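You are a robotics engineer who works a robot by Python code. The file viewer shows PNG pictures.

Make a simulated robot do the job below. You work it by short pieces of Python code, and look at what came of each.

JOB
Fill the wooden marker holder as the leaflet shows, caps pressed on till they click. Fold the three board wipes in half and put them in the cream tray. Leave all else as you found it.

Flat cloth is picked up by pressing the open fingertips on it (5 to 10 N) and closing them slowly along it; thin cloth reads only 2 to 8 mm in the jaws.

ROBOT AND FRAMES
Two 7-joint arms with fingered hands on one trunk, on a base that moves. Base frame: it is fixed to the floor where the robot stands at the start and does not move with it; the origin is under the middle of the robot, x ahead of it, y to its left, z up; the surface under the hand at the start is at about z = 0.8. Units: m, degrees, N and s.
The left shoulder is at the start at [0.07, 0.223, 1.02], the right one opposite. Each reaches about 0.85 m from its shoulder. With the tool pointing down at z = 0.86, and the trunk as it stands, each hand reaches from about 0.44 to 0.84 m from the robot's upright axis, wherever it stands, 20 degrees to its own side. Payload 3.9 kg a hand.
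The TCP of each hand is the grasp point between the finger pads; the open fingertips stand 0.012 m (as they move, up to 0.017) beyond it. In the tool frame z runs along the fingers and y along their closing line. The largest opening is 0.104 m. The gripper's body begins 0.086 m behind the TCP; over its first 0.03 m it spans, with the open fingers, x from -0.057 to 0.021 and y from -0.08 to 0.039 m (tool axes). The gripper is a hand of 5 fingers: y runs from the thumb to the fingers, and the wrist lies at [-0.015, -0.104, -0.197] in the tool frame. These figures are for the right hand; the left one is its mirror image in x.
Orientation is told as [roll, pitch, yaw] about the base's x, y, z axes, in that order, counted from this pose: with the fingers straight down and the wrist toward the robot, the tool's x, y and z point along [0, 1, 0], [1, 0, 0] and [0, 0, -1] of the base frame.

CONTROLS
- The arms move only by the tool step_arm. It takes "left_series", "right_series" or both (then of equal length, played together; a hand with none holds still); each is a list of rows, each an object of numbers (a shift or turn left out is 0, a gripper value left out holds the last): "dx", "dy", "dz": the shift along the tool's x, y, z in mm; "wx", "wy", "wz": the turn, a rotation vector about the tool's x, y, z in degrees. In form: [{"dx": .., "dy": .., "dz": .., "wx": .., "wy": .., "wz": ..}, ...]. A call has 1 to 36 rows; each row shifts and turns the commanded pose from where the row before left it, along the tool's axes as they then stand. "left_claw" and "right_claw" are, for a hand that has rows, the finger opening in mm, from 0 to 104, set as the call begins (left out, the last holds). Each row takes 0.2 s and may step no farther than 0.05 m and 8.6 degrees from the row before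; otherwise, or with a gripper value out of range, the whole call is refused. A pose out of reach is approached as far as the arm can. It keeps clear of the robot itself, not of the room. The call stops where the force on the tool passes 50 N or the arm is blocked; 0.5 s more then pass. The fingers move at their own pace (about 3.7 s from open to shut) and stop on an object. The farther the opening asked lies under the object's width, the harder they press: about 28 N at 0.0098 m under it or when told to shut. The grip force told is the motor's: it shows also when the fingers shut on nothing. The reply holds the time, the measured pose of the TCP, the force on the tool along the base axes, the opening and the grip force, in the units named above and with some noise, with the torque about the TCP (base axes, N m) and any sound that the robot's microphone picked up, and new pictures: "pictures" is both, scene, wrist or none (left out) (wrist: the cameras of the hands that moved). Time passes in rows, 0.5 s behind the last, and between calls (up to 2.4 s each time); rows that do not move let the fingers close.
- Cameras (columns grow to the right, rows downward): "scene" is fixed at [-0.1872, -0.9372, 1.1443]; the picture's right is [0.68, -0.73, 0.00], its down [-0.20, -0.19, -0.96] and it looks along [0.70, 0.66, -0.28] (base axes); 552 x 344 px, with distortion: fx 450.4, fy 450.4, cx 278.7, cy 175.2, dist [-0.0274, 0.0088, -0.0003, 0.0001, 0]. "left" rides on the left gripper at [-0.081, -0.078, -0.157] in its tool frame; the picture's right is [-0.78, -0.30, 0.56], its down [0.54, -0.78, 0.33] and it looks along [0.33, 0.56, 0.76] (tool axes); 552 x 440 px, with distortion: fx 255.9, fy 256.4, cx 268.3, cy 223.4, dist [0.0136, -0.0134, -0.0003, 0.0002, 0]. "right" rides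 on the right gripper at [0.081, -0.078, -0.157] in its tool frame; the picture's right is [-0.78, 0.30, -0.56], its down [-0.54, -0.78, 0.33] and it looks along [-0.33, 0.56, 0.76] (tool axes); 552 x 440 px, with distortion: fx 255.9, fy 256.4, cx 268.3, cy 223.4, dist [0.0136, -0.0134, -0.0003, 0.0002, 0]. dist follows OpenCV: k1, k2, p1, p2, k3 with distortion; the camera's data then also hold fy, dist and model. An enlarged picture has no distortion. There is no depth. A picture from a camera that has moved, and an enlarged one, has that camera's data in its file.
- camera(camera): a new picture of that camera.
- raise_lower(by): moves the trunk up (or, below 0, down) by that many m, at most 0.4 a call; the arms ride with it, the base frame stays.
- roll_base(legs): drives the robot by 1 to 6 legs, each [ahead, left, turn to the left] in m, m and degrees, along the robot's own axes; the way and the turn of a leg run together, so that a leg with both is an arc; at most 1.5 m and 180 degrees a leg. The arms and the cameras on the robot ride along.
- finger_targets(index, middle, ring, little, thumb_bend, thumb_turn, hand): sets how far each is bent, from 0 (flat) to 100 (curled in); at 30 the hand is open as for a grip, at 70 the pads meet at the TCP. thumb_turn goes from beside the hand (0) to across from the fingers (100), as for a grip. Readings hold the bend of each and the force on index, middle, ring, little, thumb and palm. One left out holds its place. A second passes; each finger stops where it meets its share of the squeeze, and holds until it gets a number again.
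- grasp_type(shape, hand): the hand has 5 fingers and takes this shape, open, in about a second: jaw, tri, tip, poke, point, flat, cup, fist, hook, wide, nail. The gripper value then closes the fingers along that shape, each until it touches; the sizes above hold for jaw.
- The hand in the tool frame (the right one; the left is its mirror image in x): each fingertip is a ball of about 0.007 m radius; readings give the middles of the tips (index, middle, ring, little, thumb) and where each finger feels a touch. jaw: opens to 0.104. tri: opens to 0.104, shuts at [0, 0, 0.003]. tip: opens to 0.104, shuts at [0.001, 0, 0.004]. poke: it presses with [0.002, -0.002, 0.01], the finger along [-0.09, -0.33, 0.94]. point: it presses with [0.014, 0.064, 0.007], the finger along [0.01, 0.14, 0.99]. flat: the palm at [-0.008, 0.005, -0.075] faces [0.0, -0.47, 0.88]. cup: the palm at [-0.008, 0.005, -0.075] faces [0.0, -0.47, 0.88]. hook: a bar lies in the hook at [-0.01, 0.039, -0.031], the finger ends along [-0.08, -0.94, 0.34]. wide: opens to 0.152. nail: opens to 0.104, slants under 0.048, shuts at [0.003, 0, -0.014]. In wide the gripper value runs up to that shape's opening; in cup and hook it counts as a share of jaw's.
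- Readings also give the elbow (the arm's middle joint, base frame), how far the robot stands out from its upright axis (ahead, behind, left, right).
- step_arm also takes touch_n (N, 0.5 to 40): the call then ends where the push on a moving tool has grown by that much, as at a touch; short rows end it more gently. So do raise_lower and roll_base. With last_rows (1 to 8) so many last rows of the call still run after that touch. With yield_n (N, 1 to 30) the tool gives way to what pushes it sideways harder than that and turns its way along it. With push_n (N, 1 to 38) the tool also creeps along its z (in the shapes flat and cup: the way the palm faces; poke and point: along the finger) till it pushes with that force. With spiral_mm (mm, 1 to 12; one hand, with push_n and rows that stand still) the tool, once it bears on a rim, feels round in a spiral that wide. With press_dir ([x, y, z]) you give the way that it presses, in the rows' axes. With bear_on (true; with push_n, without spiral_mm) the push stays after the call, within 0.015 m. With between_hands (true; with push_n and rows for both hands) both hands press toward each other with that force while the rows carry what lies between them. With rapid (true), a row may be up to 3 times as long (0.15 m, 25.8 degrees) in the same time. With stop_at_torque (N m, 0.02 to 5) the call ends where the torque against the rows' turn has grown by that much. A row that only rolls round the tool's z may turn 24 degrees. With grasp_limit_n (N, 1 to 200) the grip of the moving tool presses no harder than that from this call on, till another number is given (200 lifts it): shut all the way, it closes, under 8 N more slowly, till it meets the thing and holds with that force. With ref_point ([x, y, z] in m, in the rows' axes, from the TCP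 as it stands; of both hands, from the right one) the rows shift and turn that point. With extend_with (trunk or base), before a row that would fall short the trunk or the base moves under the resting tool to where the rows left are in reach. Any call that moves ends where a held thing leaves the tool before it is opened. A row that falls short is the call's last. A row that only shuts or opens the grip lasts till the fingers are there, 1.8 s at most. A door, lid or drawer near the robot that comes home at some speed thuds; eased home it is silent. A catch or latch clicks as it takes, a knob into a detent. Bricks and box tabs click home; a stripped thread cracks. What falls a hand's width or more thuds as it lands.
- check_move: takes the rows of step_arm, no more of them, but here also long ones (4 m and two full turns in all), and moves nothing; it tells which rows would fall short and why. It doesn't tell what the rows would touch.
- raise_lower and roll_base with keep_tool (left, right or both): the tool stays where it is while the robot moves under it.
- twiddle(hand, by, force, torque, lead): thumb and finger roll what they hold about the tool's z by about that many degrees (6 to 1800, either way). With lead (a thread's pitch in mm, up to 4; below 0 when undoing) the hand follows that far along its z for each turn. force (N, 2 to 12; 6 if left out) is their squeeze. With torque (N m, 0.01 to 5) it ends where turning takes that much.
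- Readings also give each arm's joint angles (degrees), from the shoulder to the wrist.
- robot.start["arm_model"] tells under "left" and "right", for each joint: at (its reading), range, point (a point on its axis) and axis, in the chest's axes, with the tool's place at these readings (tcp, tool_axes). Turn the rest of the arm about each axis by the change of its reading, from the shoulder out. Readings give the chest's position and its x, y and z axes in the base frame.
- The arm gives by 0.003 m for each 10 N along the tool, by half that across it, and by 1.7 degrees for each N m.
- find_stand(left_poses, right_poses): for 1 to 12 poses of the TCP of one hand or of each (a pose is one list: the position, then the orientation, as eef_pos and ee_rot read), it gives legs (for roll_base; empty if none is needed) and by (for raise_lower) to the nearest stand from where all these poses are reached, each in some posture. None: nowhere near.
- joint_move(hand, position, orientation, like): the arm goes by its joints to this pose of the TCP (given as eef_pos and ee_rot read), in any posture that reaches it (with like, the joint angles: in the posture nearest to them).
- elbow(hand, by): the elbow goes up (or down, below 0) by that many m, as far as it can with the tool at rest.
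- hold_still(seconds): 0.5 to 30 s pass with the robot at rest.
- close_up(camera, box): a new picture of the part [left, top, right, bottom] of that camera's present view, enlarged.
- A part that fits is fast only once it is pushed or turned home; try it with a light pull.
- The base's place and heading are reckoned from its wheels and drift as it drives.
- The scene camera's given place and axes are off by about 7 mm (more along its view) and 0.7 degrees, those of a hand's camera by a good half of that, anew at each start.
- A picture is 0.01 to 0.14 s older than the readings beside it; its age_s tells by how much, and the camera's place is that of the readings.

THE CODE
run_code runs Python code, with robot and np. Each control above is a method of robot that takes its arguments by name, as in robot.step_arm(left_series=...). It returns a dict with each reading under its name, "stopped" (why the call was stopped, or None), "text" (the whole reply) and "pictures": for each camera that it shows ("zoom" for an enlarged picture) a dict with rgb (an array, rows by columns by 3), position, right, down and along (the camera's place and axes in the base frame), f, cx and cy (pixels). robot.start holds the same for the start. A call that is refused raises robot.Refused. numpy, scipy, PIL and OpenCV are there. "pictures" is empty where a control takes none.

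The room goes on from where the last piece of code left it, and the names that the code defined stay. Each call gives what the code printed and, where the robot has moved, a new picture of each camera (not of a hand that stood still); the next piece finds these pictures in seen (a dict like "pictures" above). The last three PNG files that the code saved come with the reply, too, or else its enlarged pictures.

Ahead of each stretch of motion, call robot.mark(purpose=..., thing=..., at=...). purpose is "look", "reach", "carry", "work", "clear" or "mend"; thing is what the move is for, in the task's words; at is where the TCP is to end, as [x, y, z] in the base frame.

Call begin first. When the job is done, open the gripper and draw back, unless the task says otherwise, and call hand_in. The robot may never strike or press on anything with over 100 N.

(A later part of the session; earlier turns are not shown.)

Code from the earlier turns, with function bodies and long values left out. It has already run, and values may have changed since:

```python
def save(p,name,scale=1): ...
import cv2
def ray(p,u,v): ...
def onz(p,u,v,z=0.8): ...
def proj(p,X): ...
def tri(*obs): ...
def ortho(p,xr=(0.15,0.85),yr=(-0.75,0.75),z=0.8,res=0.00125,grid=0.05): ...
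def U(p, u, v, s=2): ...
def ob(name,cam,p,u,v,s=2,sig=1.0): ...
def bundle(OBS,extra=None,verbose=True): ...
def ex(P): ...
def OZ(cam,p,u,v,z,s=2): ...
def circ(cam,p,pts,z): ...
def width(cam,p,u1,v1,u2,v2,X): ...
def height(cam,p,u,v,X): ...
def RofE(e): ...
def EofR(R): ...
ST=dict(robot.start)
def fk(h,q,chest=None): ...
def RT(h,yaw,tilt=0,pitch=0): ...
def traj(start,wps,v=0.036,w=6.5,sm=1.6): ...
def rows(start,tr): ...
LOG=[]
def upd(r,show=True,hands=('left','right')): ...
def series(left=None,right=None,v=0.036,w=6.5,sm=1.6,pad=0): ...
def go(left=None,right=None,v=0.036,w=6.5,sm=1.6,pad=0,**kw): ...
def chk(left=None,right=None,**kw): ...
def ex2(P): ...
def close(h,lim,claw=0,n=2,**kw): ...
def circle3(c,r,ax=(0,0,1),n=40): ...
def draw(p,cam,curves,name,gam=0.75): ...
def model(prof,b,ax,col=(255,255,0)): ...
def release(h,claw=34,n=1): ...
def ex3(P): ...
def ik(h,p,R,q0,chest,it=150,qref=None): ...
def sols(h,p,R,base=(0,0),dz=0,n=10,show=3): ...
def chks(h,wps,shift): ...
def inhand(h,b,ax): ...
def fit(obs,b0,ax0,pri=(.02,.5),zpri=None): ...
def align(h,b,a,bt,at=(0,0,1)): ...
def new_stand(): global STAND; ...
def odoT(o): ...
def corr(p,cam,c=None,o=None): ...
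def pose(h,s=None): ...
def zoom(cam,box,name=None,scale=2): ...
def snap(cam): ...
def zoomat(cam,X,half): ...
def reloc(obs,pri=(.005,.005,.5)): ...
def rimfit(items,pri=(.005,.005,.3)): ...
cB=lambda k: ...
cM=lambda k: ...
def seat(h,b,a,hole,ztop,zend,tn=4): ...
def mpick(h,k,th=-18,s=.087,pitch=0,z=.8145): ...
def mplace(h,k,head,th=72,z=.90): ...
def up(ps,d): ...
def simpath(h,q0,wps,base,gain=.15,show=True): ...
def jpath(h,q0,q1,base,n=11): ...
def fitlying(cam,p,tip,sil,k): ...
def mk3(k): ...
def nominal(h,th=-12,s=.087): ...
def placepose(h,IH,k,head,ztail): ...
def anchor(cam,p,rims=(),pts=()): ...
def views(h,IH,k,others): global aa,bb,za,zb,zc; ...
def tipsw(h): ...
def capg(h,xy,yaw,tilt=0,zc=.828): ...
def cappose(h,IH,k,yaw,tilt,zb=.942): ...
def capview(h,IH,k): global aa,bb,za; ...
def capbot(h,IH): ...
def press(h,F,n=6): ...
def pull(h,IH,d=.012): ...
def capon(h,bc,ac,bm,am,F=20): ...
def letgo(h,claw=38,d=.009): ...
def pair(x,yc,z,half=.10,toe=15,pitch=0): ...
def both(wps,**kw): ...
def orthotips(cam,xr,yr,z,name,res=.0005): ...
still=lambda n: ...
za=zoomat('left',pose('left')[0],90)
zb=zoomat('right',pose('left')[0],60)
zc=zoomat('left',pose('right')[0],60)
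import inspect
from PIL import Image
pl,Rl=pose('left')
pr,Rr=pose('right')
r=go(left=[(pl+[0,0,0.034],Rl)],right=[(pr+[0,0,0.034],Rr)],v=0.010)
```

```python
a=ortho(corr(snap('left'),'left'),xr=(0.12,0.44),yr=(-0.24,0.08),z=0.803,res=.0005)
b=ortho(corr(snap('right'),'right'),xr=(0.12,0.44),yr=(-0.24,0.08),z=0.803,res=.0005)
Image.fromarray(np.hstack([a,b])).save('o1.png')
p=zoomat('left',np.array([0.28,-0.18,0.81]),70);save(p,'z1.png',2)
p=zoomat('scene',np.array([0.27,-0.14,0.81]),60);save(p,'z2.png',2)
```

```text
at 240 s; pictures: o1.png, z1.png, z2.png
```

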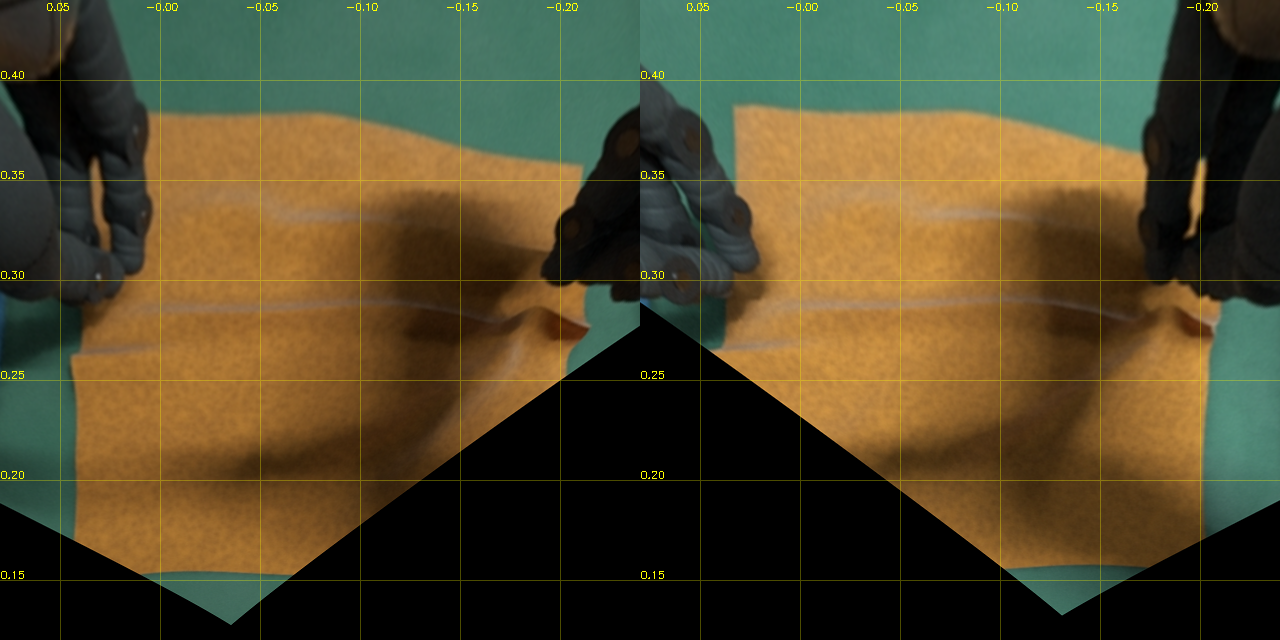

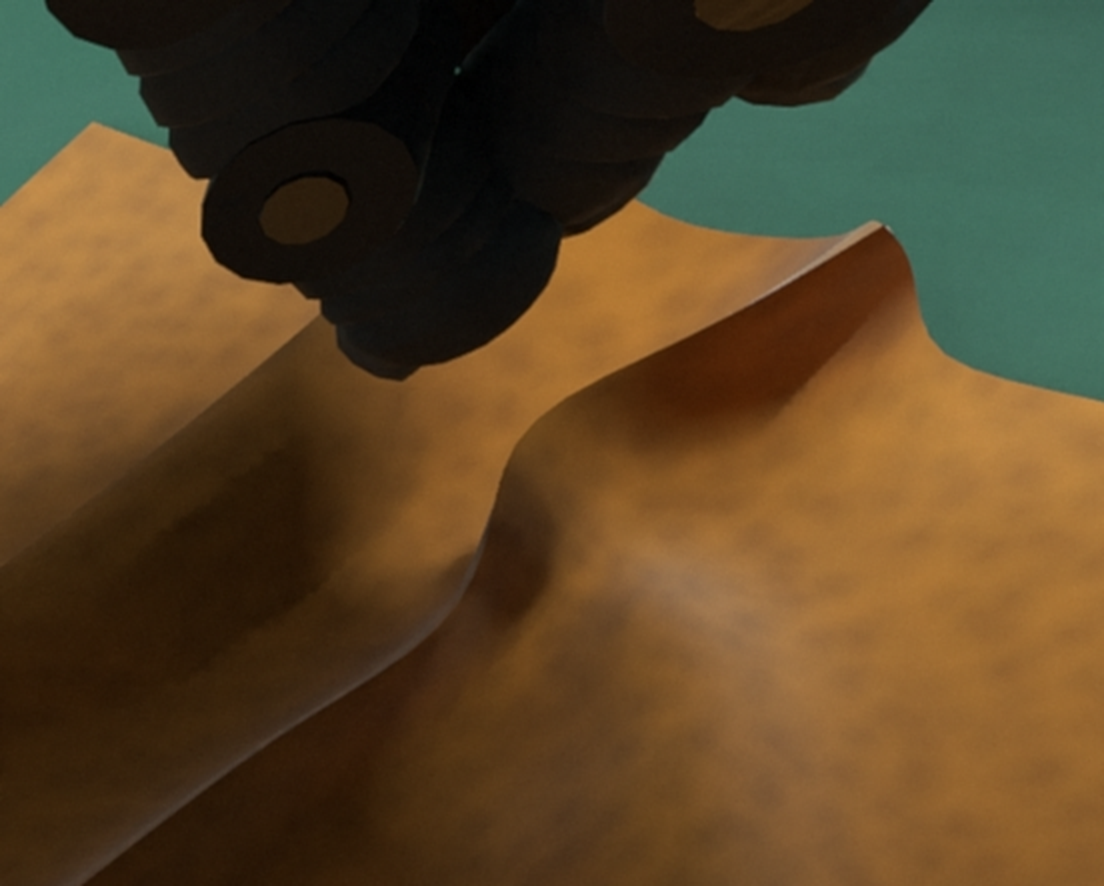

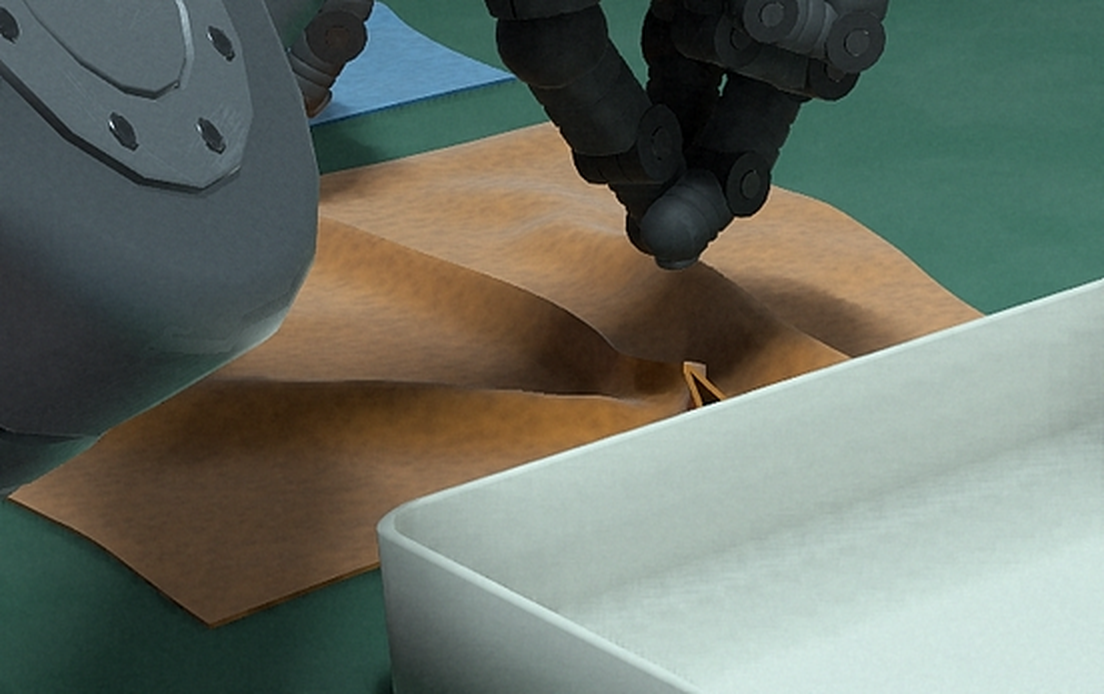

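```python
seenk=set()
for L in LOG:
    for h in('left','right'):
        if h+'_fingertips' in L:
            t=np.array(L[h+'_fingertips'])
            k=(h,L[h+'_shape'],round(L[h+'_gripper_width'],3))
            if k in seenk: continue
            seenk.add(k)
            print(L['time'],k,'g',L[h+'_gripper_force'],'idx',t[0],'mid',t[1],'ring',t[2],'th',t[4])
for L in LOG[-8:]:
    print(L['time'],L['stopped'],L.get('left_eef_pos'),L.get('left_ft_force'),L.get('left_gripper_width'),L.get('right_eef_pos'),L.get('right_ft_force'),L.get('right_gripper_width'),L.get('left_finger forces'),L.get('right_finger forces'))
```

```text
eft', 'jaw', 0.104) g 0.1 idx [-0.0065  0.0578  0.0029] mid [0.0111 0.0587 0.0037] ring [0.028  0.0596 0.0002] th [-0.0004 -0.0594  0.0023]
0.9 ('right', 'tri', 0.102) g 0.0 idx [0.0091 0.0583 0.0033] mid [-0.0087  0.0587  0.0041] ring [-0.0255 -0.0082 -0.0501] th [ 0.0007 -0.0594  0.0024]
4.3 ('right', 'tri', 0.045) g 0.0 idx [0.0084 0.0302 0.0038] mid [-0.0091  0.0306  0.0042] ring [-0.0249 -0.006  -0.0556] th [-0.0008 -0.0311  0.0029]
5.7 ('right', 'tri', 0.035) g 0.1 idx [0.0095 0.0254 0.004 ] mid [-0.0086  0.0251  0.0046] ring [-0.0249 -0.006  -0.0556] th [ 0.0002 -0.026   0.0031]
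7.7 ('right', 'tri', 0.011) g 10.1 idx [0.0092 0.0134 0.0045] mid [-0.0091  0.0115  0.0032] ring [-0.0254 -0.0073 -0.0615] th [-0.0002 -0.0126  0.0029]
10.7 ('right', 'tri', 0.01) g 12.3 idx [0.0099 0.0138 0.0036] mid [-0.0091  0.0115  0.0032] ring [-0.0246 -0.0046 -0.0654] th [ 0.0006 -0.0126  0.0026]
14.6 ('right', 'tri', 0.033) g 0.0 idx [0.0084 0.0237 0.0038] mid [-0.0089  0.025   0.0038] ring [-0.0252 -0.0069 -0.0556] th [-0.0007 -0.0256  0.0038]
17.4 ('right', 'tri', 0.038) g 0.1 idx [0.0073 0.0269 0.0041] mid [-0.0093  0.0275  0.0039] ring [-0.0248 -0.0074 -0.0548] th [-0.0004 -0.027   0.0029]
18.3 ('left', 'tri', 0.102) g 0.1 idx [-0.0095  0.0587  0.0032] mid [0.0095 0.0584 0.0042] ring [ 0.025  -0.0062 -0.0511] th [-0.0004 -0.0594  0.0023]
22.3 ('left', 'tri', 0.04) g 0.0 idx [-0.0083  0.0268  0.0033] mid [0.0085 0.0272 0.0039] ring [ 0.0251 -0.0067 -0.0561] th [ 0.0006 -0.0285  0.0035]
26.6 ('left', 'tri', 0.035) g 0.1 idx [-0.0091  0.0243  0.0035] mid [0.0089 0.023  0.0042] ring [ 0.0251 -0.0065 -0.0553] th [ 0.0009 -0.0249  0.0029]
26.6 ('right', 'tri', 0.034) g 0.0 idx [0.0081 0.0229 0.0036] mid [-0.0082  0.0248  0.0044] ring [-0.0251 -0.007  -0.0553] th [-0.001  -0.0241  0.0018]
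28.5 ('left', 'tri', 0.013) g 10.0 idx [-0.0086  0.0124  0.0043] mid [0.0092 0.0125 0.0043] ring [ 0.0246 -0.0072 -0.0605] th [-0.0001 -0.0143  0.0025]
28.5 ('right', 'tri', 0.009) g 9.6 idx [0.0103 0.0089 0.0051] mid [-0.0085  0.0095  0.0031] ring [-0.0252 -0.0065 -0.0606] th [-0.0014 -0.0154  0.0032]
33.0 ('right', 'tri', 0.008) g 12.0 idx [0.0076 0.0096 0.0045] mid [-0.0099  0.0102  0.004 ] ring [-0.0249 -0.0047 -0.0652] th [ 0.0001 -0.0162  0.0032]
35.3 ('left', 'tri', 0.012) g 11.8 idx [-0.0086  0.0124  0.0043] mid [0.0083 0.0124 0.0038] ring [ 0.0262 -0.0043 -0.0659] th [-0.0001 -0.0143  0.0025]
41.2 ('left', 'tri', 0.011) g 12.3 idx [-0.009   0.0117  0.0035] mid [0.0093 0.012  0.0035] ring [ 0.0262 -0.0043 -0.0659] th [-0.0002 -0.0135  0.0031]
52.3 ('left', 'tri', 0.03) g 0.0 idx [-0.0099  0.0228  0.0033] mid [0.0087 0.0235 0.0042] ring [ 0.0241 -0.0089 -0.0564] th [ 0.     -0.0234  0.002 ]
62.2 ('left', 'tri', 0.008) g 8.8 idx [-0.0102  0.0102  0.005 ] mid [0.0085 0.0136 0.004 ] ring [ 0.0248 -0.0071 -0.0597] th [ 0.0011 -0.0143  0.0032]
72.4 ('left', 'tri', 0.01) g 11.9 idx [-0.0103  0.009   0.0041] mid [0.0077 0.0133 0.003 ] ring [ 0.0246 -0.0044 -0.0662] th [ 0.0002 -0.0135  0.0032]
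74.1 ('left', 'tri', 0.032) g 0.1 idx [-0.0096  0.023   0.0036] mid [0.0093 0.0232 0.0041] ring [ 0.0247 -0.0056 -0.0557] th [ 0.0005 -0.0243  0.0029]
92.3 ('left', 'tri', 0.036) g 0.0 idx [-0.009   0.0239  0.0032] mid [0.0094 0.0238 0.0048] ring [ 0.0247 -0.0073 -0.0548] th [ 0.0005 -0.0249  0.0032]
94.1 ('left', 'tri', 0.014) g 13.6 idx [-0.0087  0.0136  0.0049] mid [0.0091 0.0151 0.0034] ring [ 0.0254 -0.0066 -0.0556] th [-0.0004 -0.016   0.0026]
94.1 ('right', 'tri', 0.015) g 14.0 idx [0.0084 0.0137 0.0039] mid [-0.0086  0.0139  0.0028] ring [-0.0252 -0.0068 -0.0613] th [-0.0002 -0.0141  0.0039]
106.4 ('right', 'tri', 0.036) g 0.1 idx [0.0087 0.0253 0.0037] mid [-0.0091  0.0246  0.0029] ring [-0.0248 -0.0065 -0.0555] th [ 0.     -0.0258  0.0029]
124.5 ('left', 'tri', 0.031) g 0.0 idx [-0.0091  0.0222  0.0037] mid [0.0073 0.0218 0.0037] ring [ 0.0251 -0.0072 -0.0546] th [ 0.0002 -0.0233  0.0027]
140.0 ('left', 'tri', 0.029) g 0.0 idx [-0.0086  0.0215  0.0035] mid [0.0094 0.0217 0.0036] ring [ 0.0255 -0.0067 -0.0561] th [ 0.0007 -0.0214  0.0031]
178.9 ('right', 'tri', 0.007) g 22.6 idx [0.012  0.0155 0.0036] mid [-0.0128  0.0029  0.0008] ring [-0.0247 -0.003  -0.0669] th [-0.0018 -0.0058  0.0006]
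189.1 ('left', 'tri', 0.009) g 25.2 idx [-0.0088  0.0076  0.0023] mid [0.0063 0.0137 0.0047] ring [ 0.0252 -0.004  -0.0653] th [ 0.0027 -0.0142  0.002 ]
191.9 ('left', 'tri', 0.037) g 0.1 idx [-0.008   0.0248  0.0037] mid [0.0078 0.0249 0.0036] ring [ 0.0245 -0.0062 -0.06  ] th [-0.0011 -0.0262  0.0029]
205.8 ('left', 'tri', 0.005) g 20.1 idx [-0.0128  0.0118  0.0039] mid [0.0085 0.0063 0.0045] ring [ 0.0263 -0.005  -0.0653] th [ 0.0011 -0.0104  0.001 ]
208.1 ('left', 'tri', 0.002) g 19.9 idx [-0.0104  0.0157  0.0055] mid [0.0093 0.0013 0.0028] ring [ 0.0263 -0.005  -0.0653] th [ 0.0008 -0.0106  0.0025]
215.6 ('right', 'tri', 0.037) g 0.0 idx [0.0088 0.0245 0.0042] mid [-0.0083  0.0252  0.0044] ring [-0.0241 -0.0074 -0.0562] th [ 0.0001 -0.026   0.0026]
219.7 ('left', 'tri', 0.003) g 19.9 idx [-0.0131  0.0146  0.0061] mid [ 0.0092 -0.0008  0.0007] ring [ 0.0263 -0.005  -0.0653] th [-0.0007 -0.0094  0.0024]
221.1 ('left', 'tri', 0.038) g 0.0 idx [-0.0089  0.0274  0.0047] mid [0.0097 0.0263 0.0034] ring [ 0.025  -0.0057 -0.0579] th [ 0.     -0.0285  0.0022]
225.0 ('left', 'tri', 0.041) g 0.1 idx [-0.0089  0.0269  0.0042] mid [0.0082 0.027  0.0033] ring [ 0.0254 -0.0066 -0.0558] th [-0.0006 -0.0275  0.0029]
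232.0 ('left', 'tri', 0.046) g 0.1 idx [-0.01    0.0303  0.0037] mid [0.0083 0.0301 0.0032] ring [ 0.0254 -0.0066 -0.0558] th [-0.0006 -0.031   0.0033]
232.0 ('right', 'tri', 0.046) g 0.1 idx [0.0089 0.0298 0.0048] mid [-0.0089  0.0289  0.0046] ring [-0.0241 -0.0074 -0.0562] th [ 0.     -0.0315  0.0032]
233.3 ('left', 'tri', 0.044) g 0.0 idx [-0.0083  0.0294  0.0036] mid [0.0088 0.0303 0.0038] ring [ 0.0254 -0.0066 -0.0558] th [-0.0006 -0.031   0.0033]
235.4 ('right', 'tri', 0.018) g 20.2 idx [0.0075 0.0076 0.0004] mid [-0.0089  0.0013 -0.0009] ring [-0.0247 -0.0069 -0.0589] th [ 0.0018 -0.0016 -0.0026]
238.6 ('left', 'tri', 0.001) g 7.2 idx [-0.0081  0.0145  0.0027] mid [ 0.01   -0.0046  0.0005] ring [ 0.0242 -0.0038 -0.0654] th [-0.0022  0.0045  0.0003]
238.6 ('right', 'tri', 0.0) g 19.9 idx [0.009  0.005  0.0033] mid [-0.0106 -0.0102 -0.0014] ring [-0.0246 -0.0052 -0.0654] th [ 0.0023  0.0013 -0.0019]
240.1 ('left', 'tri', 0.0) g 2.8 idx [-0.0088  0.0162  0.0041] mid [ 0.0089 -0.0042  0.0006] ring [ 0.0242 -0.0038 -0.0654] th [-0.0026  0.0055 -0.0003]
221.1 None [0.4493, -0.4285, 0.9365] [-0.5, 0.2, -0.4] 0.0384 [0.4616, -0.697, 1.0282] [0.4, 0.0, -0.1] 0.0366 [0.0, 0.0, 0.1, 0.0, 0.0, 0.0] [0.1, 0.0, 0.1, 0.0, 0.0, 0.1]
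225.0 None [0.4714, -0.0965, 1.0103] [-0.1, 0.1, -0.6] 0.0408 [0.4612, -0.6963, 1.0284] [0.6, -0.6, 0.2] 0.0366 [0.0, 0.0, 0.0, 0.1, 0.0, 0.0] [0.0, 0.0, 0.0, 0.0, 0.0, 0.0]
227.0 None [0.1717, -0.0396, 1.0112] [-0.7, 0.0, -0.4] 0.0408 [0.1553, -0.6384, 1.0299] [0.2, -0.2, 0.2] 0.0366 [0.1, 0.1, 0.0, 0.0, 0.0, 0.0] [0.0, 0.0, 0.1, 0.0, 0.0, 0.0]
232.0 None [0.2767, 0.0231, 0.817] [-0.2, -0.1, -0.5] 0.0456 [0.2771, -0.1782, 0.8159] [0.3, -0.4, -0.1] 0.0456 [0.0, 0.1, 0.1, 0.0, 0.0, 0.0] [0.0, 0.1, 0.0, 0.1, 0.1, 0.1]
233.3 None [0.2771, 0.0221, 0.8127] [-1.1, 0.2, 9.3] 0.0444 [0.2775, -0.1776, 0.8135] [0.4, -1.5, 9.1] 0.0453 [0.0, 0.0, 0.0, 0.0, 0.1, 0.0] [0.0, 0.0, 0.1, 0.0, 0.0, 0.1]
235.4 stopped in row 1 (left hand): the held thing left the tool; the commanded pose is now the measured one [0.2788, 0.0212, 0.8122] [-0.4, 0.2, 5.4] 0.0114 [0.2798, -0.1765, 0.8139] [0.9, -0.3, 0.7] 0.018 [0.0, 0.0, 0.0, 0.0, 0.1, 0.0] [0.0, 0.0, 0.0, 0.0, 0.0, 0.1]
238.6 None [0.2785, 0.0213, 0.8106] [-1.2, 1.3, 6.5] 0.0009 [0.28, -0.176, 0.8161] [1.5, 0.5, 3.3] 0.0 [0.2, 0.1, 0.0, 0.0, 0.0, 0.0] [0.1, 0.0, 0.0, 0.0, 0.0, 0.1]
240.1 None [0.2783, 0.0211, 0.8404] [-0.2, 0.2, -0.7] 0.0 [0.2798, -0.1766, 0.8483] [0.3, -0.2, -0.4] 0.0 [0.0, 0.0, 0.0, 0.0, 0.0, 0.1] [0.0, 0.0, 0.0, 0.0, 0.0, 0.0]
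at 240 s; pictures: none, as the robot has not moved
```

```python
for L in LOG[-6:]:
    print(L['time'])
    for h in('left','right'):
        if h+'_ft_force' in L: print('  ',h,L[h+'_eef_pos'],L[h+'_ee_rot'],'F',L[h+'_ft_force'],'T',L[h+'_wrist_torque'],'mean',L.get(h+'_mean force'),'touch',L.get(h+'_touch'),'bend',L[h+'_bend'])
print(LOG[-4]['text'] if 'text' in LOG[-4] else '')
```

```text
227.0
   left [0.1717, -0.0396, 1.0112] [-0.1, 0.1, -15.7] F [-0.7, 0.0, -0.4] T [-0.01, -0.09, 0.0] mean None touch None bend [55.0, 55.0, 95.0, 96.0, 53.0, 100.0]
   right [0.1553, -0.6384, 1.0299] [0.1, -0.3, 24.4] F [0.2, -0.2, 0.2] T [0.04, 0.05, 0.03] mean None touch None bend [56.0, 56.0, 95.0, 96.0, 55.0, 100.0]
232.0
   left [0.2767, 0.0231, 0.817] [0.2, 0.3, -14.9] F [-0.2, -0.1, -0.5] T [0.01, -0.06, -0.01] mean None touch None bend [52.0, 52.0, 95.0, 96.0, 52.0, 100.0]
   right [0.2771, -0.1782, 0.8159] [0.0, 0.2, 15.2] F [0.3, -0.4, -0.1] T [0.06, 0.05, 0.03] mean None touch None bend [52.0, 52.0, 95.0, 96.0, 51.0, 100.0]
233.3
   left [0.2771, 0.0221, 0.8127] [0.1, -0.1, -14.9] F [-1.1, 0.2, 9.3] T [0.0, 0.03, -0.03] mean [-0.44, 0.36, 4.37] touch None bend [53.0, 53.0, 95.0, 96.0, 53.0, 100.0]
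   right [0.2775, -0.1776, 0.8135] [0.0, -0.1, 15.1] F [0.4, -1.5, 9.1] T [0.06, 0.25, 0.06] mean [0.57, -1.0, 4.9] touch None bend [52.0, 53.0, 95.0, 96.0, 53.0, 100.0]
235.4
   left [0.2788, 0.0212, 0.8122] [-0.2, -0.3, -14.9] F [-0.4, 0.2, 5.4] T [-0.01, -0.04, -0.02] mean None touch None bend [61.0, 69.0, 95.0, 96.0, 67.0, 100.0]
   right [0.2798, -0.1765, 0.8139] [0.1, -0.5, 15.3] F [0.9, -0.3, 0.7] T [0.12, 0.09, 0.06] mean None touch None bend [71.0, 73.0, 97.0, 99.0, 85.0, 100.0]
238.6
   left [0.2785, 0.0213, 0.8106] [-0.2, -0.4, -14.9] F [-1.2, 1.3, 6.5] T [-0.08, -0.09, -0.01] mean [-1.12, 1.42, 6.04] touch None bend [67.0, 74.0, 100.0, 100.0, 70.0, 100.0]
   right [0.28, -0.176, 0.8161] [0.2, -0.6, 15.3] F [1.5, 0.5, 3.3] T [0.09, 0.07, 0.04] mean [1.51, 0.55, 3.3] touch None bend [70.0, 75.0, 100.0, 100.0, 71.0, 100.0]
240.1
   left [0.2783, 0.0211, 0.8404] [-0.1, 0.0, -14.9] F [-0.2, 0.2, -0.7] T [-0.04, -0.06, -0.03] mean None touch None bend [63.0, 73.0, 100.0, 100.0, 70.0, 100.0]
   right [0.2798, -0.1766, 0.8483] [0.1, -0.4, 15.3] F [0.3, -0.2, -0.4] T [0.05, 0.03, 0.02] mean None touch None bend [70.0, 75.0, 100.0, 100.0, 71.0, 100.0]
time: 233.3
left_eef_pos: [0.2771, 0.0221, 0.8127]
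left_ee_rot: [0.1, -0.1, -14.9]
left_ft_force: [-1.1, 0.2, 9.3]
left_mean force: [-0.44, 0.36, 4.37]
left_wrist_torque: [0.0, 0.03, -0.03]
left_gripper_width: 0.0444
left_gripper_force: 0.0
left_shape: tri
left_bend: [53.0, 53.0, 95.0, 96.0, 53.0, 100.0]
left_finger forces: [0.0, 0.0, 0.0, 0.0, 0.1, 0.0]
left_fingertips: [[-0.0083, 0.0294, 0.0036], [0.0088, 0.0303, 0.0038], [0.0254, -0.0066, -0.0558], [0.0356, -0.0085, -0.0619], [-0.0006, -0.031, 0.0033]]
left_joint angles: [43.1, 51.7, -62.6, 90.3, 44.9, -44.6, 28.6]
left_elbow: [-0.072, 0.216, 1.079]
right_eef_pos: [0.2775, -0.1776, 0.8135]
right_ee_rot: [0.0, -0.1, 15.1]
right_ft_force: [0.4, -1.5, 9.1]
right_mean force: [0.57, -1.0, 4.9]
right_wrist_torque: [0.06, 0.25, 0.06]
right_gripper_width: 0.0453
right_gripper_force: 0.0
right_shape: tri
right_bend: [52.0, 53.0, 95.0, 96.0, 53.0, 100.0]
right_finger forces: [0.0, 0.0, 0.1, 0.0, 0.0, 0.1]
right_fingertips: [[0.0089, 0.0298, 0.0048], [-0.0086, 0.0295, 0.0046], [-0.0241, -0.0074, -0.0562], [-0.0363, -0.0098, -0.0617], [0.0, -0.0315, 0.0032]]
right_joint angles: [39.5, -1.6, -54.0, 72.5, 7.5, -68.2, 39.3]
right_elbow: [-0.015, -0.4509, 0.986]
left joints allow a turn about the tool's z of: [110.0, -160.0]
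right joints allow a turn about the tool's z of: [30.0, -90.0]
trunk travel left (down, up): [-0.347, 0.045]
robot x, y, heading: [-0.2399, -0.2493, -0.4]
stands out: [0.58, 0.34, 0.55, 0.29]
chest position: [-0.2693, -0.2505, 1.2325]
chest axes: [[1.0, -0.0062, -0.0076], [0.0062, 1.0, -0.001], [0.0076, 0.0009, 1.0]]
at 240 s; pictures: none, as the robot has not moved
```

```python
def pair2(x,yc,z,half=.10,tilt=10,toe=0,pitch=0,dx=0):
    return {'left':(np.array([x+dx,yc+half,z]),RT('left',-toe,tilt,pitch)),'right':(np.array([x-dx,yc-half,z]),RT('right',toe,tilt,pitch))}
for tilt in (8,10,12):
    P=pair2(0.264,-0.084,0.83,tilt=tilt,dx=0.005)
    for h,s in(('left',-1),('right',1)):
        print(h,'cam',P[h][0]+P[h][1]@np.array([s*0.081,-0.078,-0.157]))
    r=chk(left=[P['left']],right=[P['right']])
```

```text
left cam [ 0.191  -0.0424  0.9967]
right cam [ 0.181  -0.1256  0.9967]
rows 5
every row is in reach
left fingertips at the last pose, as now bent (base frame): [[0.285, 0.009, 0.828], [0.265, 0.027, 0.828], [0.265, 0.052, 0.892], [0.264, 0.065, 0.895], [0.273, 0.015, 0.831]]
right fingertips at the last pose, as now bent (base frame): [[0.265, -0.172, 0.827], [0.25, -0.192, 0.83], [0.255, -0.216, 0.891], [0.254, -0.229, 0.895], [0.262, -0.181, 0.831]]
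left cam [ 0.191  -0.0365  0.9987]
right cam [ 0.181  -0.1315  0.9987]
rows 5
every row is in reach
left fingertips at the last pose, as now bent (base frame): [[0.285, 0.009, 0.828], [0.265, 0.027, 0.828], [0.265, 0.054, 0.891], [0.264, 0.067, 0.894], [0.273, 0.015, 0.831]]
right fingertips at the last pose, as now bent (base frame): [[0.265, -0.172, 0.827], [0.25, -0.192, 0.83], [0.255, -0.218, 0.89], [0.254, -0.231, 0.894], [0.262, -0.181, 0.832]]
left cam [ 0.191  -0.0306  1.0004]
right cam [ 0.181  -0.1374  1.0004]
rows 5
every row is in reach
left fingertips at the last pose, as now bent (base frame): [[0.285, 0.009, 0.828], [0.265, 0.027, 0.827], [0.265, 0.056, 0.89], [0.264, 0.069, 0.892], [0.273, 0.015, 0.831]]
right fingertips at the last pose, as now bent (base frame): [[0.265, -0.172, 0.827], [0.25, -0.192, 0.829], [0.255, -0.22, 0.889], [0.254, -0.233, 0.892], [0.262, -0.181, 0.832]]
at 240 s; pictures: scene
```

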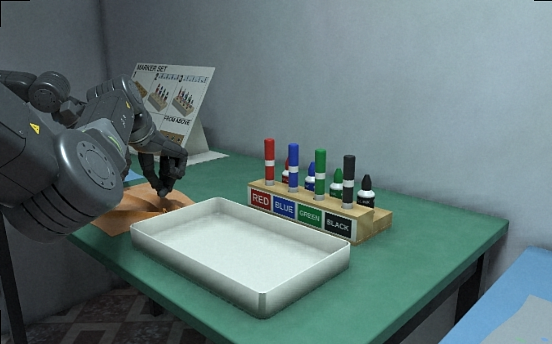

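```python
robot.mark(purpose='mend',thing='orange board wipe',at=[0.259,-0.184,0.815])
for h in('left','right'):
    r=robot.grasp_type(shape='tip',hand=h);upd(r,hands=[h])
P=pair2(0.264,-0.084,0.826,tilt=10,dx=0.005)
r=go(left=[P['left']],right=[P['right']],left_claw=96,right_claw=96)
for h in('left','right'): print(ST[h+'_fingertips']); tipsw(h)
p=zoomat('left',np.array([0.26,-0.184,0.83]),90);save(p,'z1.png',2)
p=zoomat('right',np.array([0.27,0.016,0.83]),90);save(p,'z2.png',2)
p=zoomat('scene',np.array([0.26,-0.184,0.83]),46);save(p,'z3.png',2)
```

```text
t 241.0 stopped: None base [-0.2399, -0.2492, -0.4] chest [-0.2668, -0.2495, 1.2325]
  left [0.2786, 0.0214, 0.8409] [-0.1, 0.0, -14.9] F [0.1, 0.2, -0.6] T [-0.04, -0.01, -0.03] w 0.0978 g 0.1 ff [0.0, 0.1, 0.0, 0.0, 0.0, 0.0] 
     q [45.0, 53.3, -61.3, 93.9, 46.9, -48.3, 28.6] el [-0.072, 0.222, 1.09]
t 242.1 stopped: None base [-0.2399, -0.2492, -0.4] chest [-0.2668, -0.2496, 1.2325]
  right [0.2798, -0.1765, 0.8481] [0.1, -0.4, 15.3] F [0.4, -0.1, -0.4] T [0.03, 0.04, 0.02] w 0.0933 g 0.1 ff [0.1, 0.0, 0.0, 0.0, 0.1, 0.0] 
     q [41.1, -1.3, -52.6, 77.3, 8.6, -73.3, 38.4] el [-0.008, -0.453, 0.992]
t 243.7 stopped: None base [-0.2399, -0.2492, -0.4] chest [-0.2672, -0.2496, 1.2324]
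  left [0.2684, 0.0183, 0.8262] [-10.1, 0.0, 0.1] F [-0.3, 0.2, -0.5] T [-0.04, -0.06, -0.02] w 0.0945 g 0.0 ff [0.1, 0.0, 0.0, 0.0, 0.0, 0.1] 
     q [37.9, 53.5, -56.3, 95.3, 41.5, -47.1, 47.4] el [-0.09, 0.223, 1.074]
  right [0.2607, -0.1821, 0.8261] [10.1, -0.1, 0.3] F [0.4, -0.4, 0.3] T [0.05, 0.09, 0.05] w 0.0912 g 0.1 ff [0.1, 0.0, 0.0, 0.1, 0.1, 0.1] 
     q [32.8, -0.9, -48.5, 81.9, 1.2, -72.8, 53.4] el [-0.044, -0.456, 0.963]
  extra {"left joints allow a turn about the tool's z of": [120.0, -170.0], "right joints allow a turn about the tool's z of": [30.0, -120.0]}
[[-0.0001, 0.0555, 0.0037], [0.009, -0.0041, -0.0467], [0.0253, -0.0071, -0.0553], [0.0354, -0.0081, -0.0624], [-0.0002, -0.0564, 0.0034]]
left [0.2682 0.016  0.8262] [array([0.3237, 0.0152, 0.8226]), array([0.2641, 0.033 , 0.8706]), array([0.2118, 0.0152, 0.8229])]
[[0.0001, 0.0546, 0.0037], [-0.0095, -0.0026, -0.0475], [-0.0249, -0.0067, -0.0551], [-0.0362, -0.0078, -0.0619], [-0.0003, -0.0561, 0.0035]]
right [ 0.2599 -0.1844  0.8261] [array([ 0.3146, -0.1835,  0.8226]), array([ 0.2573, -0.2021,  0.8712]), array([ 0.2039, -0.1843,  0.8225])]
at 244 s; pictures: scene, right, left, z1.png, z2.png, z3.png
```

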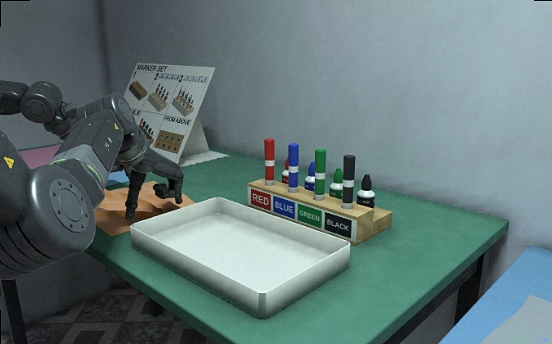

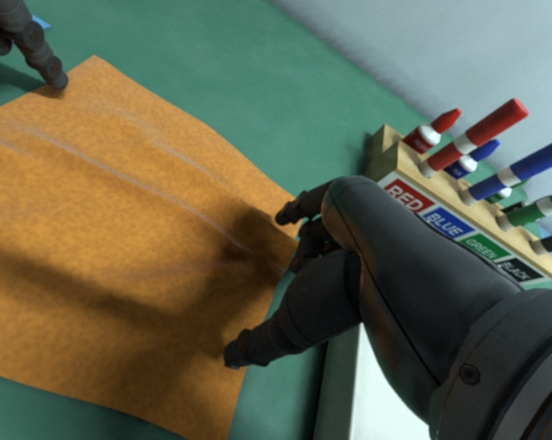

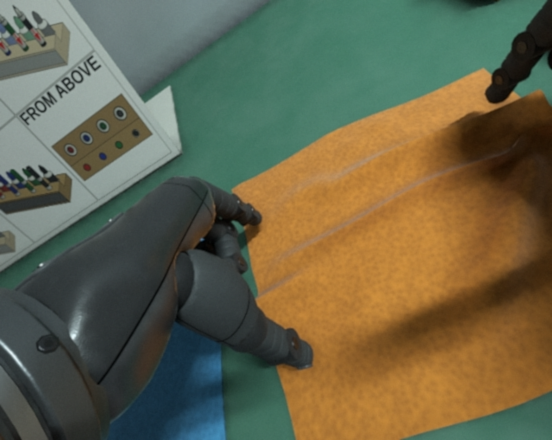

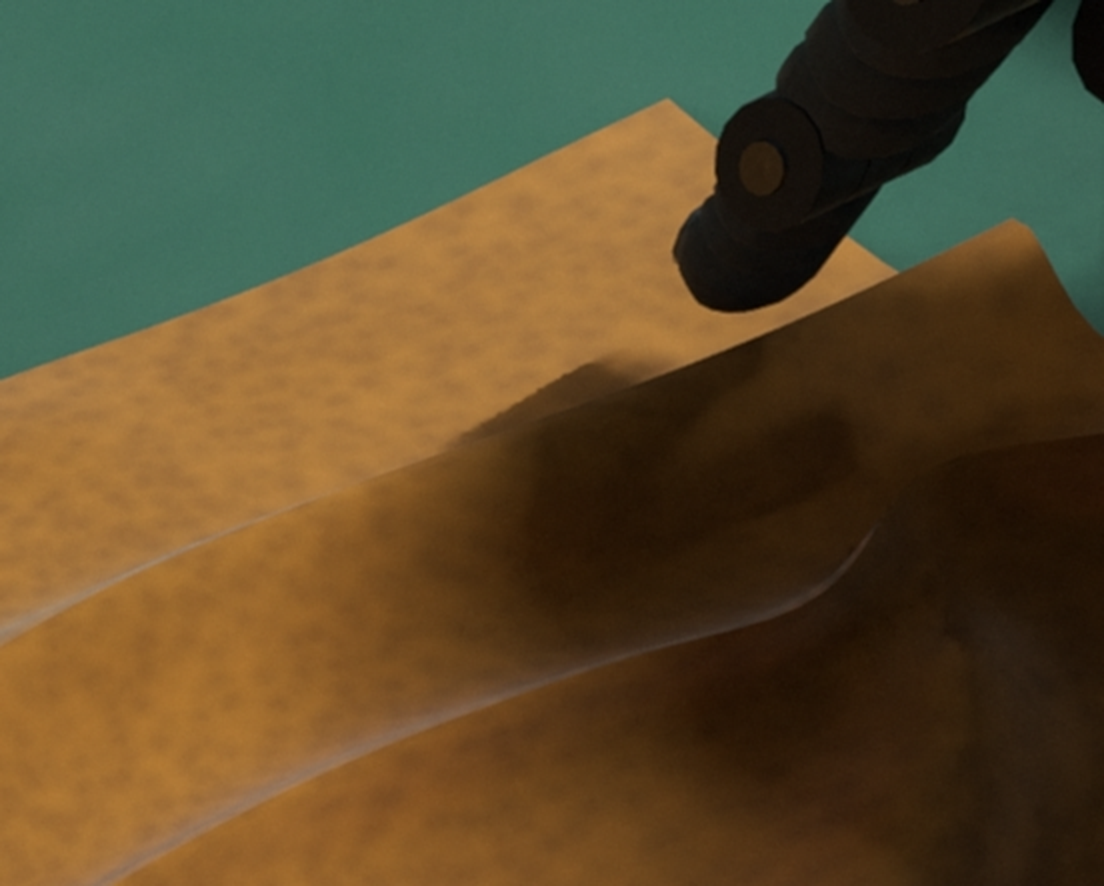

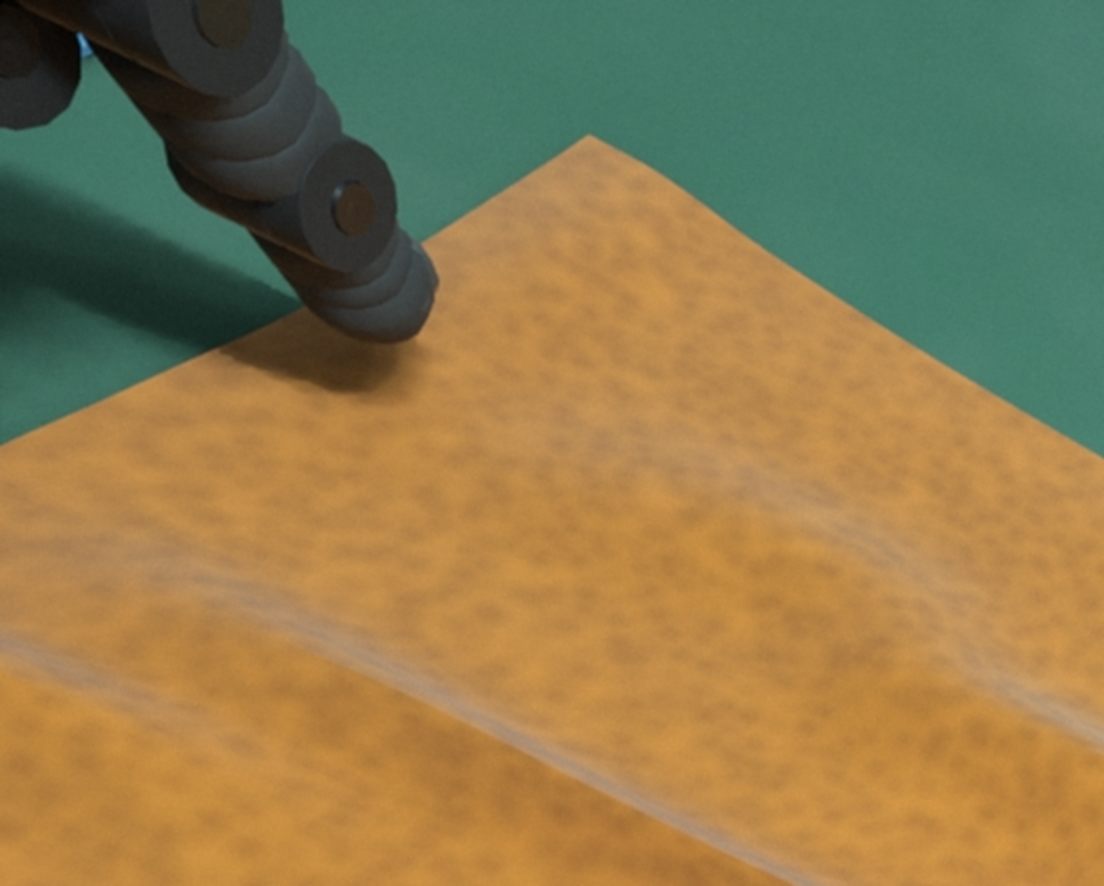

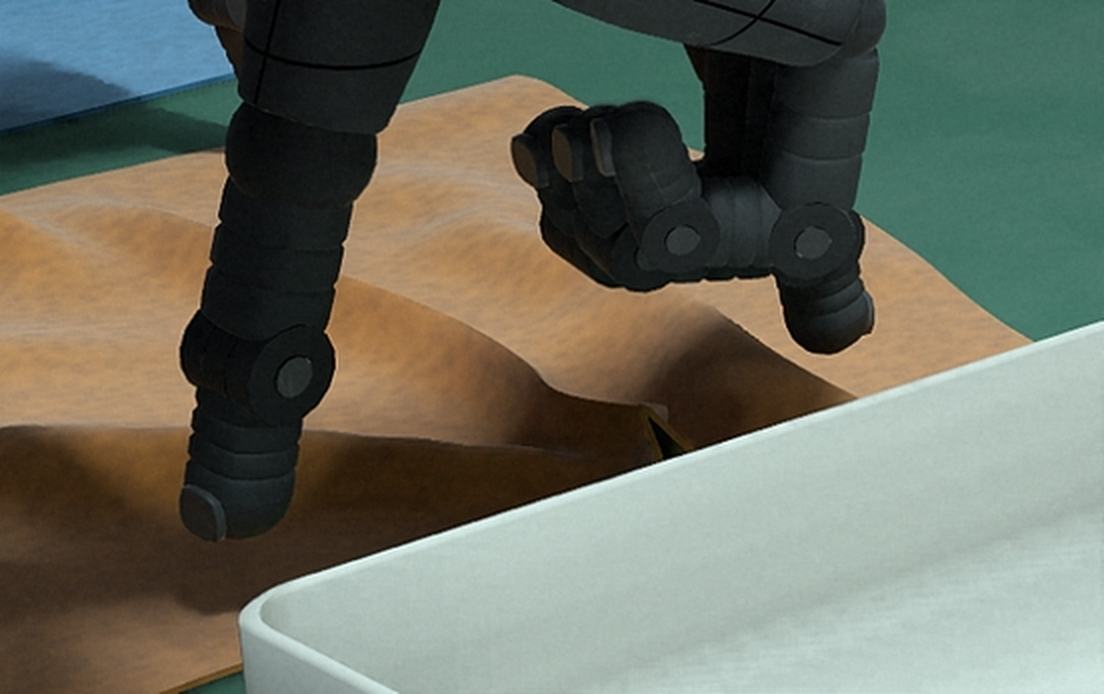

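```python
import matplotlib; matplotlib.use('Agg'); import matplotlib.pyplot as plt
def hmap(xr,yr,zs=np.arange(0.796,0.84,0.001),res=.001,win=13,name='h.png',pl=None,pr=None,vmax=None):
    pl=corr(snap('left'),'left') if pl is None else pl; pr=corr(snap('right'),'right') if pr is None else pr
    sc=[]
    for z in zs:
        A=[]
        for p in(pl,pr):
            g=cv2.cvtColor(ortho(p,xr=xr,yr=yr,z=z,res=res,grid=0),cv2.COLOR_RGB2GRAY).astype('f4')
            g=np.log(g+8);g=cv2.GaussianBlur(g,(0,0),0.9)-cv2.GaussianBlur(g,(0,0),4);A.append(g)
        f=lambda a:cv2.GaussianBlur(a,(0,0),win/3)
        sc.append(f(A[0]*A[1])/np.sqrt(f(A[0]**2)*f(A[1]**2)+1e-10))
    sc=np.array(sc);k=sc.argmax(0);m=sc.max(0);H=zs[k];H=np.where(m>0.45,H,np.nan)
    fig,ax=plt.subplots(1,2,figsize=(14,7))
    ex=[yr[1],yr[0],xr[0],xr[1]]
    im=ax[0].imshow(H,extent=ex,cmap='turbo',vmin=zs[0],vmax=vmax or zs[-1]);plt.colorbar(im,ax=ax[0]);ax[0].grid(alpha=.3)
    ax[1].imshow(ortho(pl,xr=xr,yr=yr,z=0.803,res=res,grid=0)//2+ortho(pr,xr=xr,yr=yr,z=0.803,res=res,grid=0)//2,extent=ex);ax[1].grid(alpha=.3)
    plt.tight_layout();plt.savefig(name,dpi=80);plt.close();return H
H=hmap((0.12,0.42),(-0.24,0.07),vmax=0.825)
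```

```text
Traceback (most recent call last):
  File "code105", line 1, in <module>
    import matplotlib; matplotlib.use('Agg'); import matplotlib.pyplot as plt
    ^^^^^^^^^^^^^^^^^
ModuleNotFoundError: No module named 'matplotlib'
at 244 s; pictures: none, as the robot has not moved
```

```python
def gridon(im,xr,yr,res,grid=.05):
    for gx in np.arange(np.ceil(xr[0]/grid)*grid,xr[1],grid):
        i=int(round((xr[1]-gx)/res)); cv2.line(im,(0,i),(im.shape[1],i),(128,128,128),1);cv2.putText(im,'%.2f'%gx,(0,i-2),0,0.4,(255,255,255),1)
    for gy in np.arange(np.ceil(yr[0]/grid)*grid,yr[1],grid):
        j=int(round((yr[1]-gy)/res)); cv2.line(im,(j,0),(j,im.shape[0]),(128,128,128),1);cv2.putText(im,'%.2f'%gy,(j-14,10),0,0.4,(255,255,255),1)
    return im
def hmap(xr,yr,zs=np.arange(0.794,0.83,0.001),res=.001,win=13,name='h.png',pl=None,pr=None,thr=.45):
    pl=corr(snap('left'),'left') if pl is None else pl; pr=corr(snap('right'),'right') if pr is None else pr
    sc=[]
    for z in zs:
        A=[]
        for p in(pl,pr):
            g=cv2.cvtColor(ortho(p,xr=xr,yr=yr,z=z,res=res,grid=0),cv2.COLOR_RGB2GRAY).astype('f4')
            g=np.log(g+8);g=cv2.GaussianBlur(g,(0,0),0.9)-cv2.GaussianBlur(g,(0,0),3);g=g/np.sqrt(cv2.GaussianBlur(g*g,(0,0),4)+1e-6);A.append(g)
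        f=lambda a:cv2.GaussianBlur(a,(0,0),win/3)
        sc.append(f(A[0]*A[1])/np.sqrt(f(A[0]**2)*f(A[1]**2)+1e-10))
    sc=np.array(sc);k=sc.argmax(0);m=sc.max(0);H=zs[k];H=np.where(m>thr,H,np.nan)
    c=cv2.applyColorMap((k*255/(len(zs)-1)).astype('u1'),cv2.COLORMAP_TURBO)[:,:,::-1].copy();c[m<=thr]=0
    c=cv2.resize(c,None,fx=2,fy=2,interpolation=cv2.INTER_NEAREST);gridon(c,xr,yr,res/2)
    o=ortho(pl,xr=xr,yr=yr,z=0.803,res=res/2,grid=0)//2+ortho(pr,xr=xr,yr=yr,z=0.803,res=res/2,grid=0)//2
    o=cv2.resize(o,(c.shape[1],c.shape[0]));gridon(o,xr,yr,res/2)
    Image.fromarray(np.hstack([c,o])).save(name);return H
xr=(0.12,0.42);yr=(-0.24,0.07)
H=hmap(xr,yr)
for y in(0.0,-0.04,-0.08,-0.12,-0.16):
    j=int((yr[1]-y)/.001);print(y,[ (None if np.isnan(H[int((xr[1]-x)/.001),j]) else int(round((H[int((xr[1]-x)/.001),j]-.8)*1000))) for x in np.arange(.16,.39,.01)])
```

```text
0.0 [None, None, None, None, None, None, None, None, None, None, None, None, None, None, None, 0, None, 0, None, None, -1, -1, -1]
-0.04 [None, None, None, None, None, 19, 1, None, 3, None, 27, None, None, None, 1, 1, 1, None, None, 29, 27, 18, 10]
-0.08 [None, None, 5, None, 27, 28, None, None, None, None, None, 29, None, None, None, 1, 7, -6, None, 29, 28, 18, 1]
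-0.12 [None, None, None, 1, -3, 17, 11, 9, 4, 2, 1, None, None, None, 4, 5, 10, None, 0, 0, 1, 2, -3]
-0.16 [None, None, None, None, None, None, None, 16, None, None, 7, 5, 3, 3, 9, 13, 10, 2, 1, 1, 1, -2, -6]
at 244 s; pictures: h.png
```

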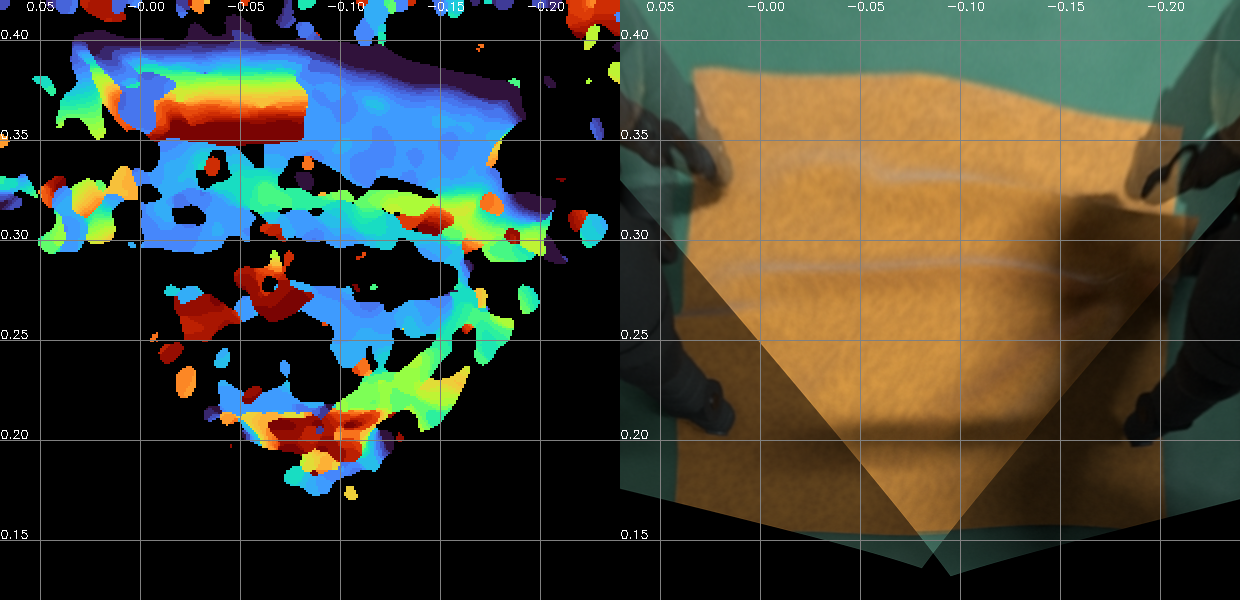

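```python
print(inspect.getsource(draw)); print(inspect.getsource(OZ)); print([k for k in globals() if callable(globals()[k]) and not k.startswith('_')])
zl=zoom('left',[432,60,552,156]);zr=zoom('right',[220,190,360,302]);zs_=zoom('scene',[120,185,200,235])
def gsave(p,name,g=.6):
    im=(255*(p['rgb']/255.)**g).astype('u1');Image.fromarray(im).resize((im.shape[1]*2,im.shape[0]*2),Image.LANCZOS).save(name)
gsave(zl,'z1.png',.55);gsave(zr,'z2.png',.55);gsave(zs_,'z3.png',.6)
```

```text
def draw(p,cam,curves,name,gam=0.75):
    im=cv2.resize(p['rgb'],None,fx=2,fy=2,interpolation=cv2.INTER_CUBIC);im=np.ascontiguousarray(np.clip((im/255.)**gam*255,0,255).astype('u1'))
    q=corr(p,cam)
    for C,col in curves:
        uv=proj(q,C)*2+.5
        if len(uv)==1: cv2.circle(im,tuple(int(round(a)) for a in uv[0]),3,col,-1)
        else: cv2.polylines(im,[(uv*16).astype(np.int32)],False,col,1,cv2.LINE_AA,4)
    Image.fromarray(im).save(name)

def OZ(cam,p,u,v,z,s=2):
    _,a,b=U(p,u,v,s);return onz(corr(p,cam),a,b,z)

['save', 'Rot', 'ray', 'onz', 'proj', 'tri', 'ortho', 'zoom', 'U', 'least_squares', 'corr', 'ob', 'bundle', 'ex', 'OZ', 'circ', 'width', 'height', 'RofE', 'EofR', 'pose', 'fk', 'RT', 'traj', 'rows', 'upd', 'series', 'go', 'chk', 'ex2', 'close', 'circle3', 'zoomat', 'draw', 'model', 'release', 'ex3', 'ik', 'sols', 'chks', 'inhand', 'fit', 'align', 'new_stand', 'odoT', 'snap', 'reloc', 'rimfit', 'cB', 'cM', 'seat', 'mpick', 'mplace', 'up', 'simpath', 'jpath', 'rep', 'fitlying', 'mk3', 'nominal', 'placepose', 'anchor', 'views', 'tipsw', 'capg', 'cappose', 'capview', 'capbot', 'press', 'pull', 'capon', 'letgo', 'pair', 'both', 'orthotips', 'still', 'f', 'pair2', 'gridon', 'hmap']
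at 244 s; pictures: z1.png, z2.png, z3.png
```

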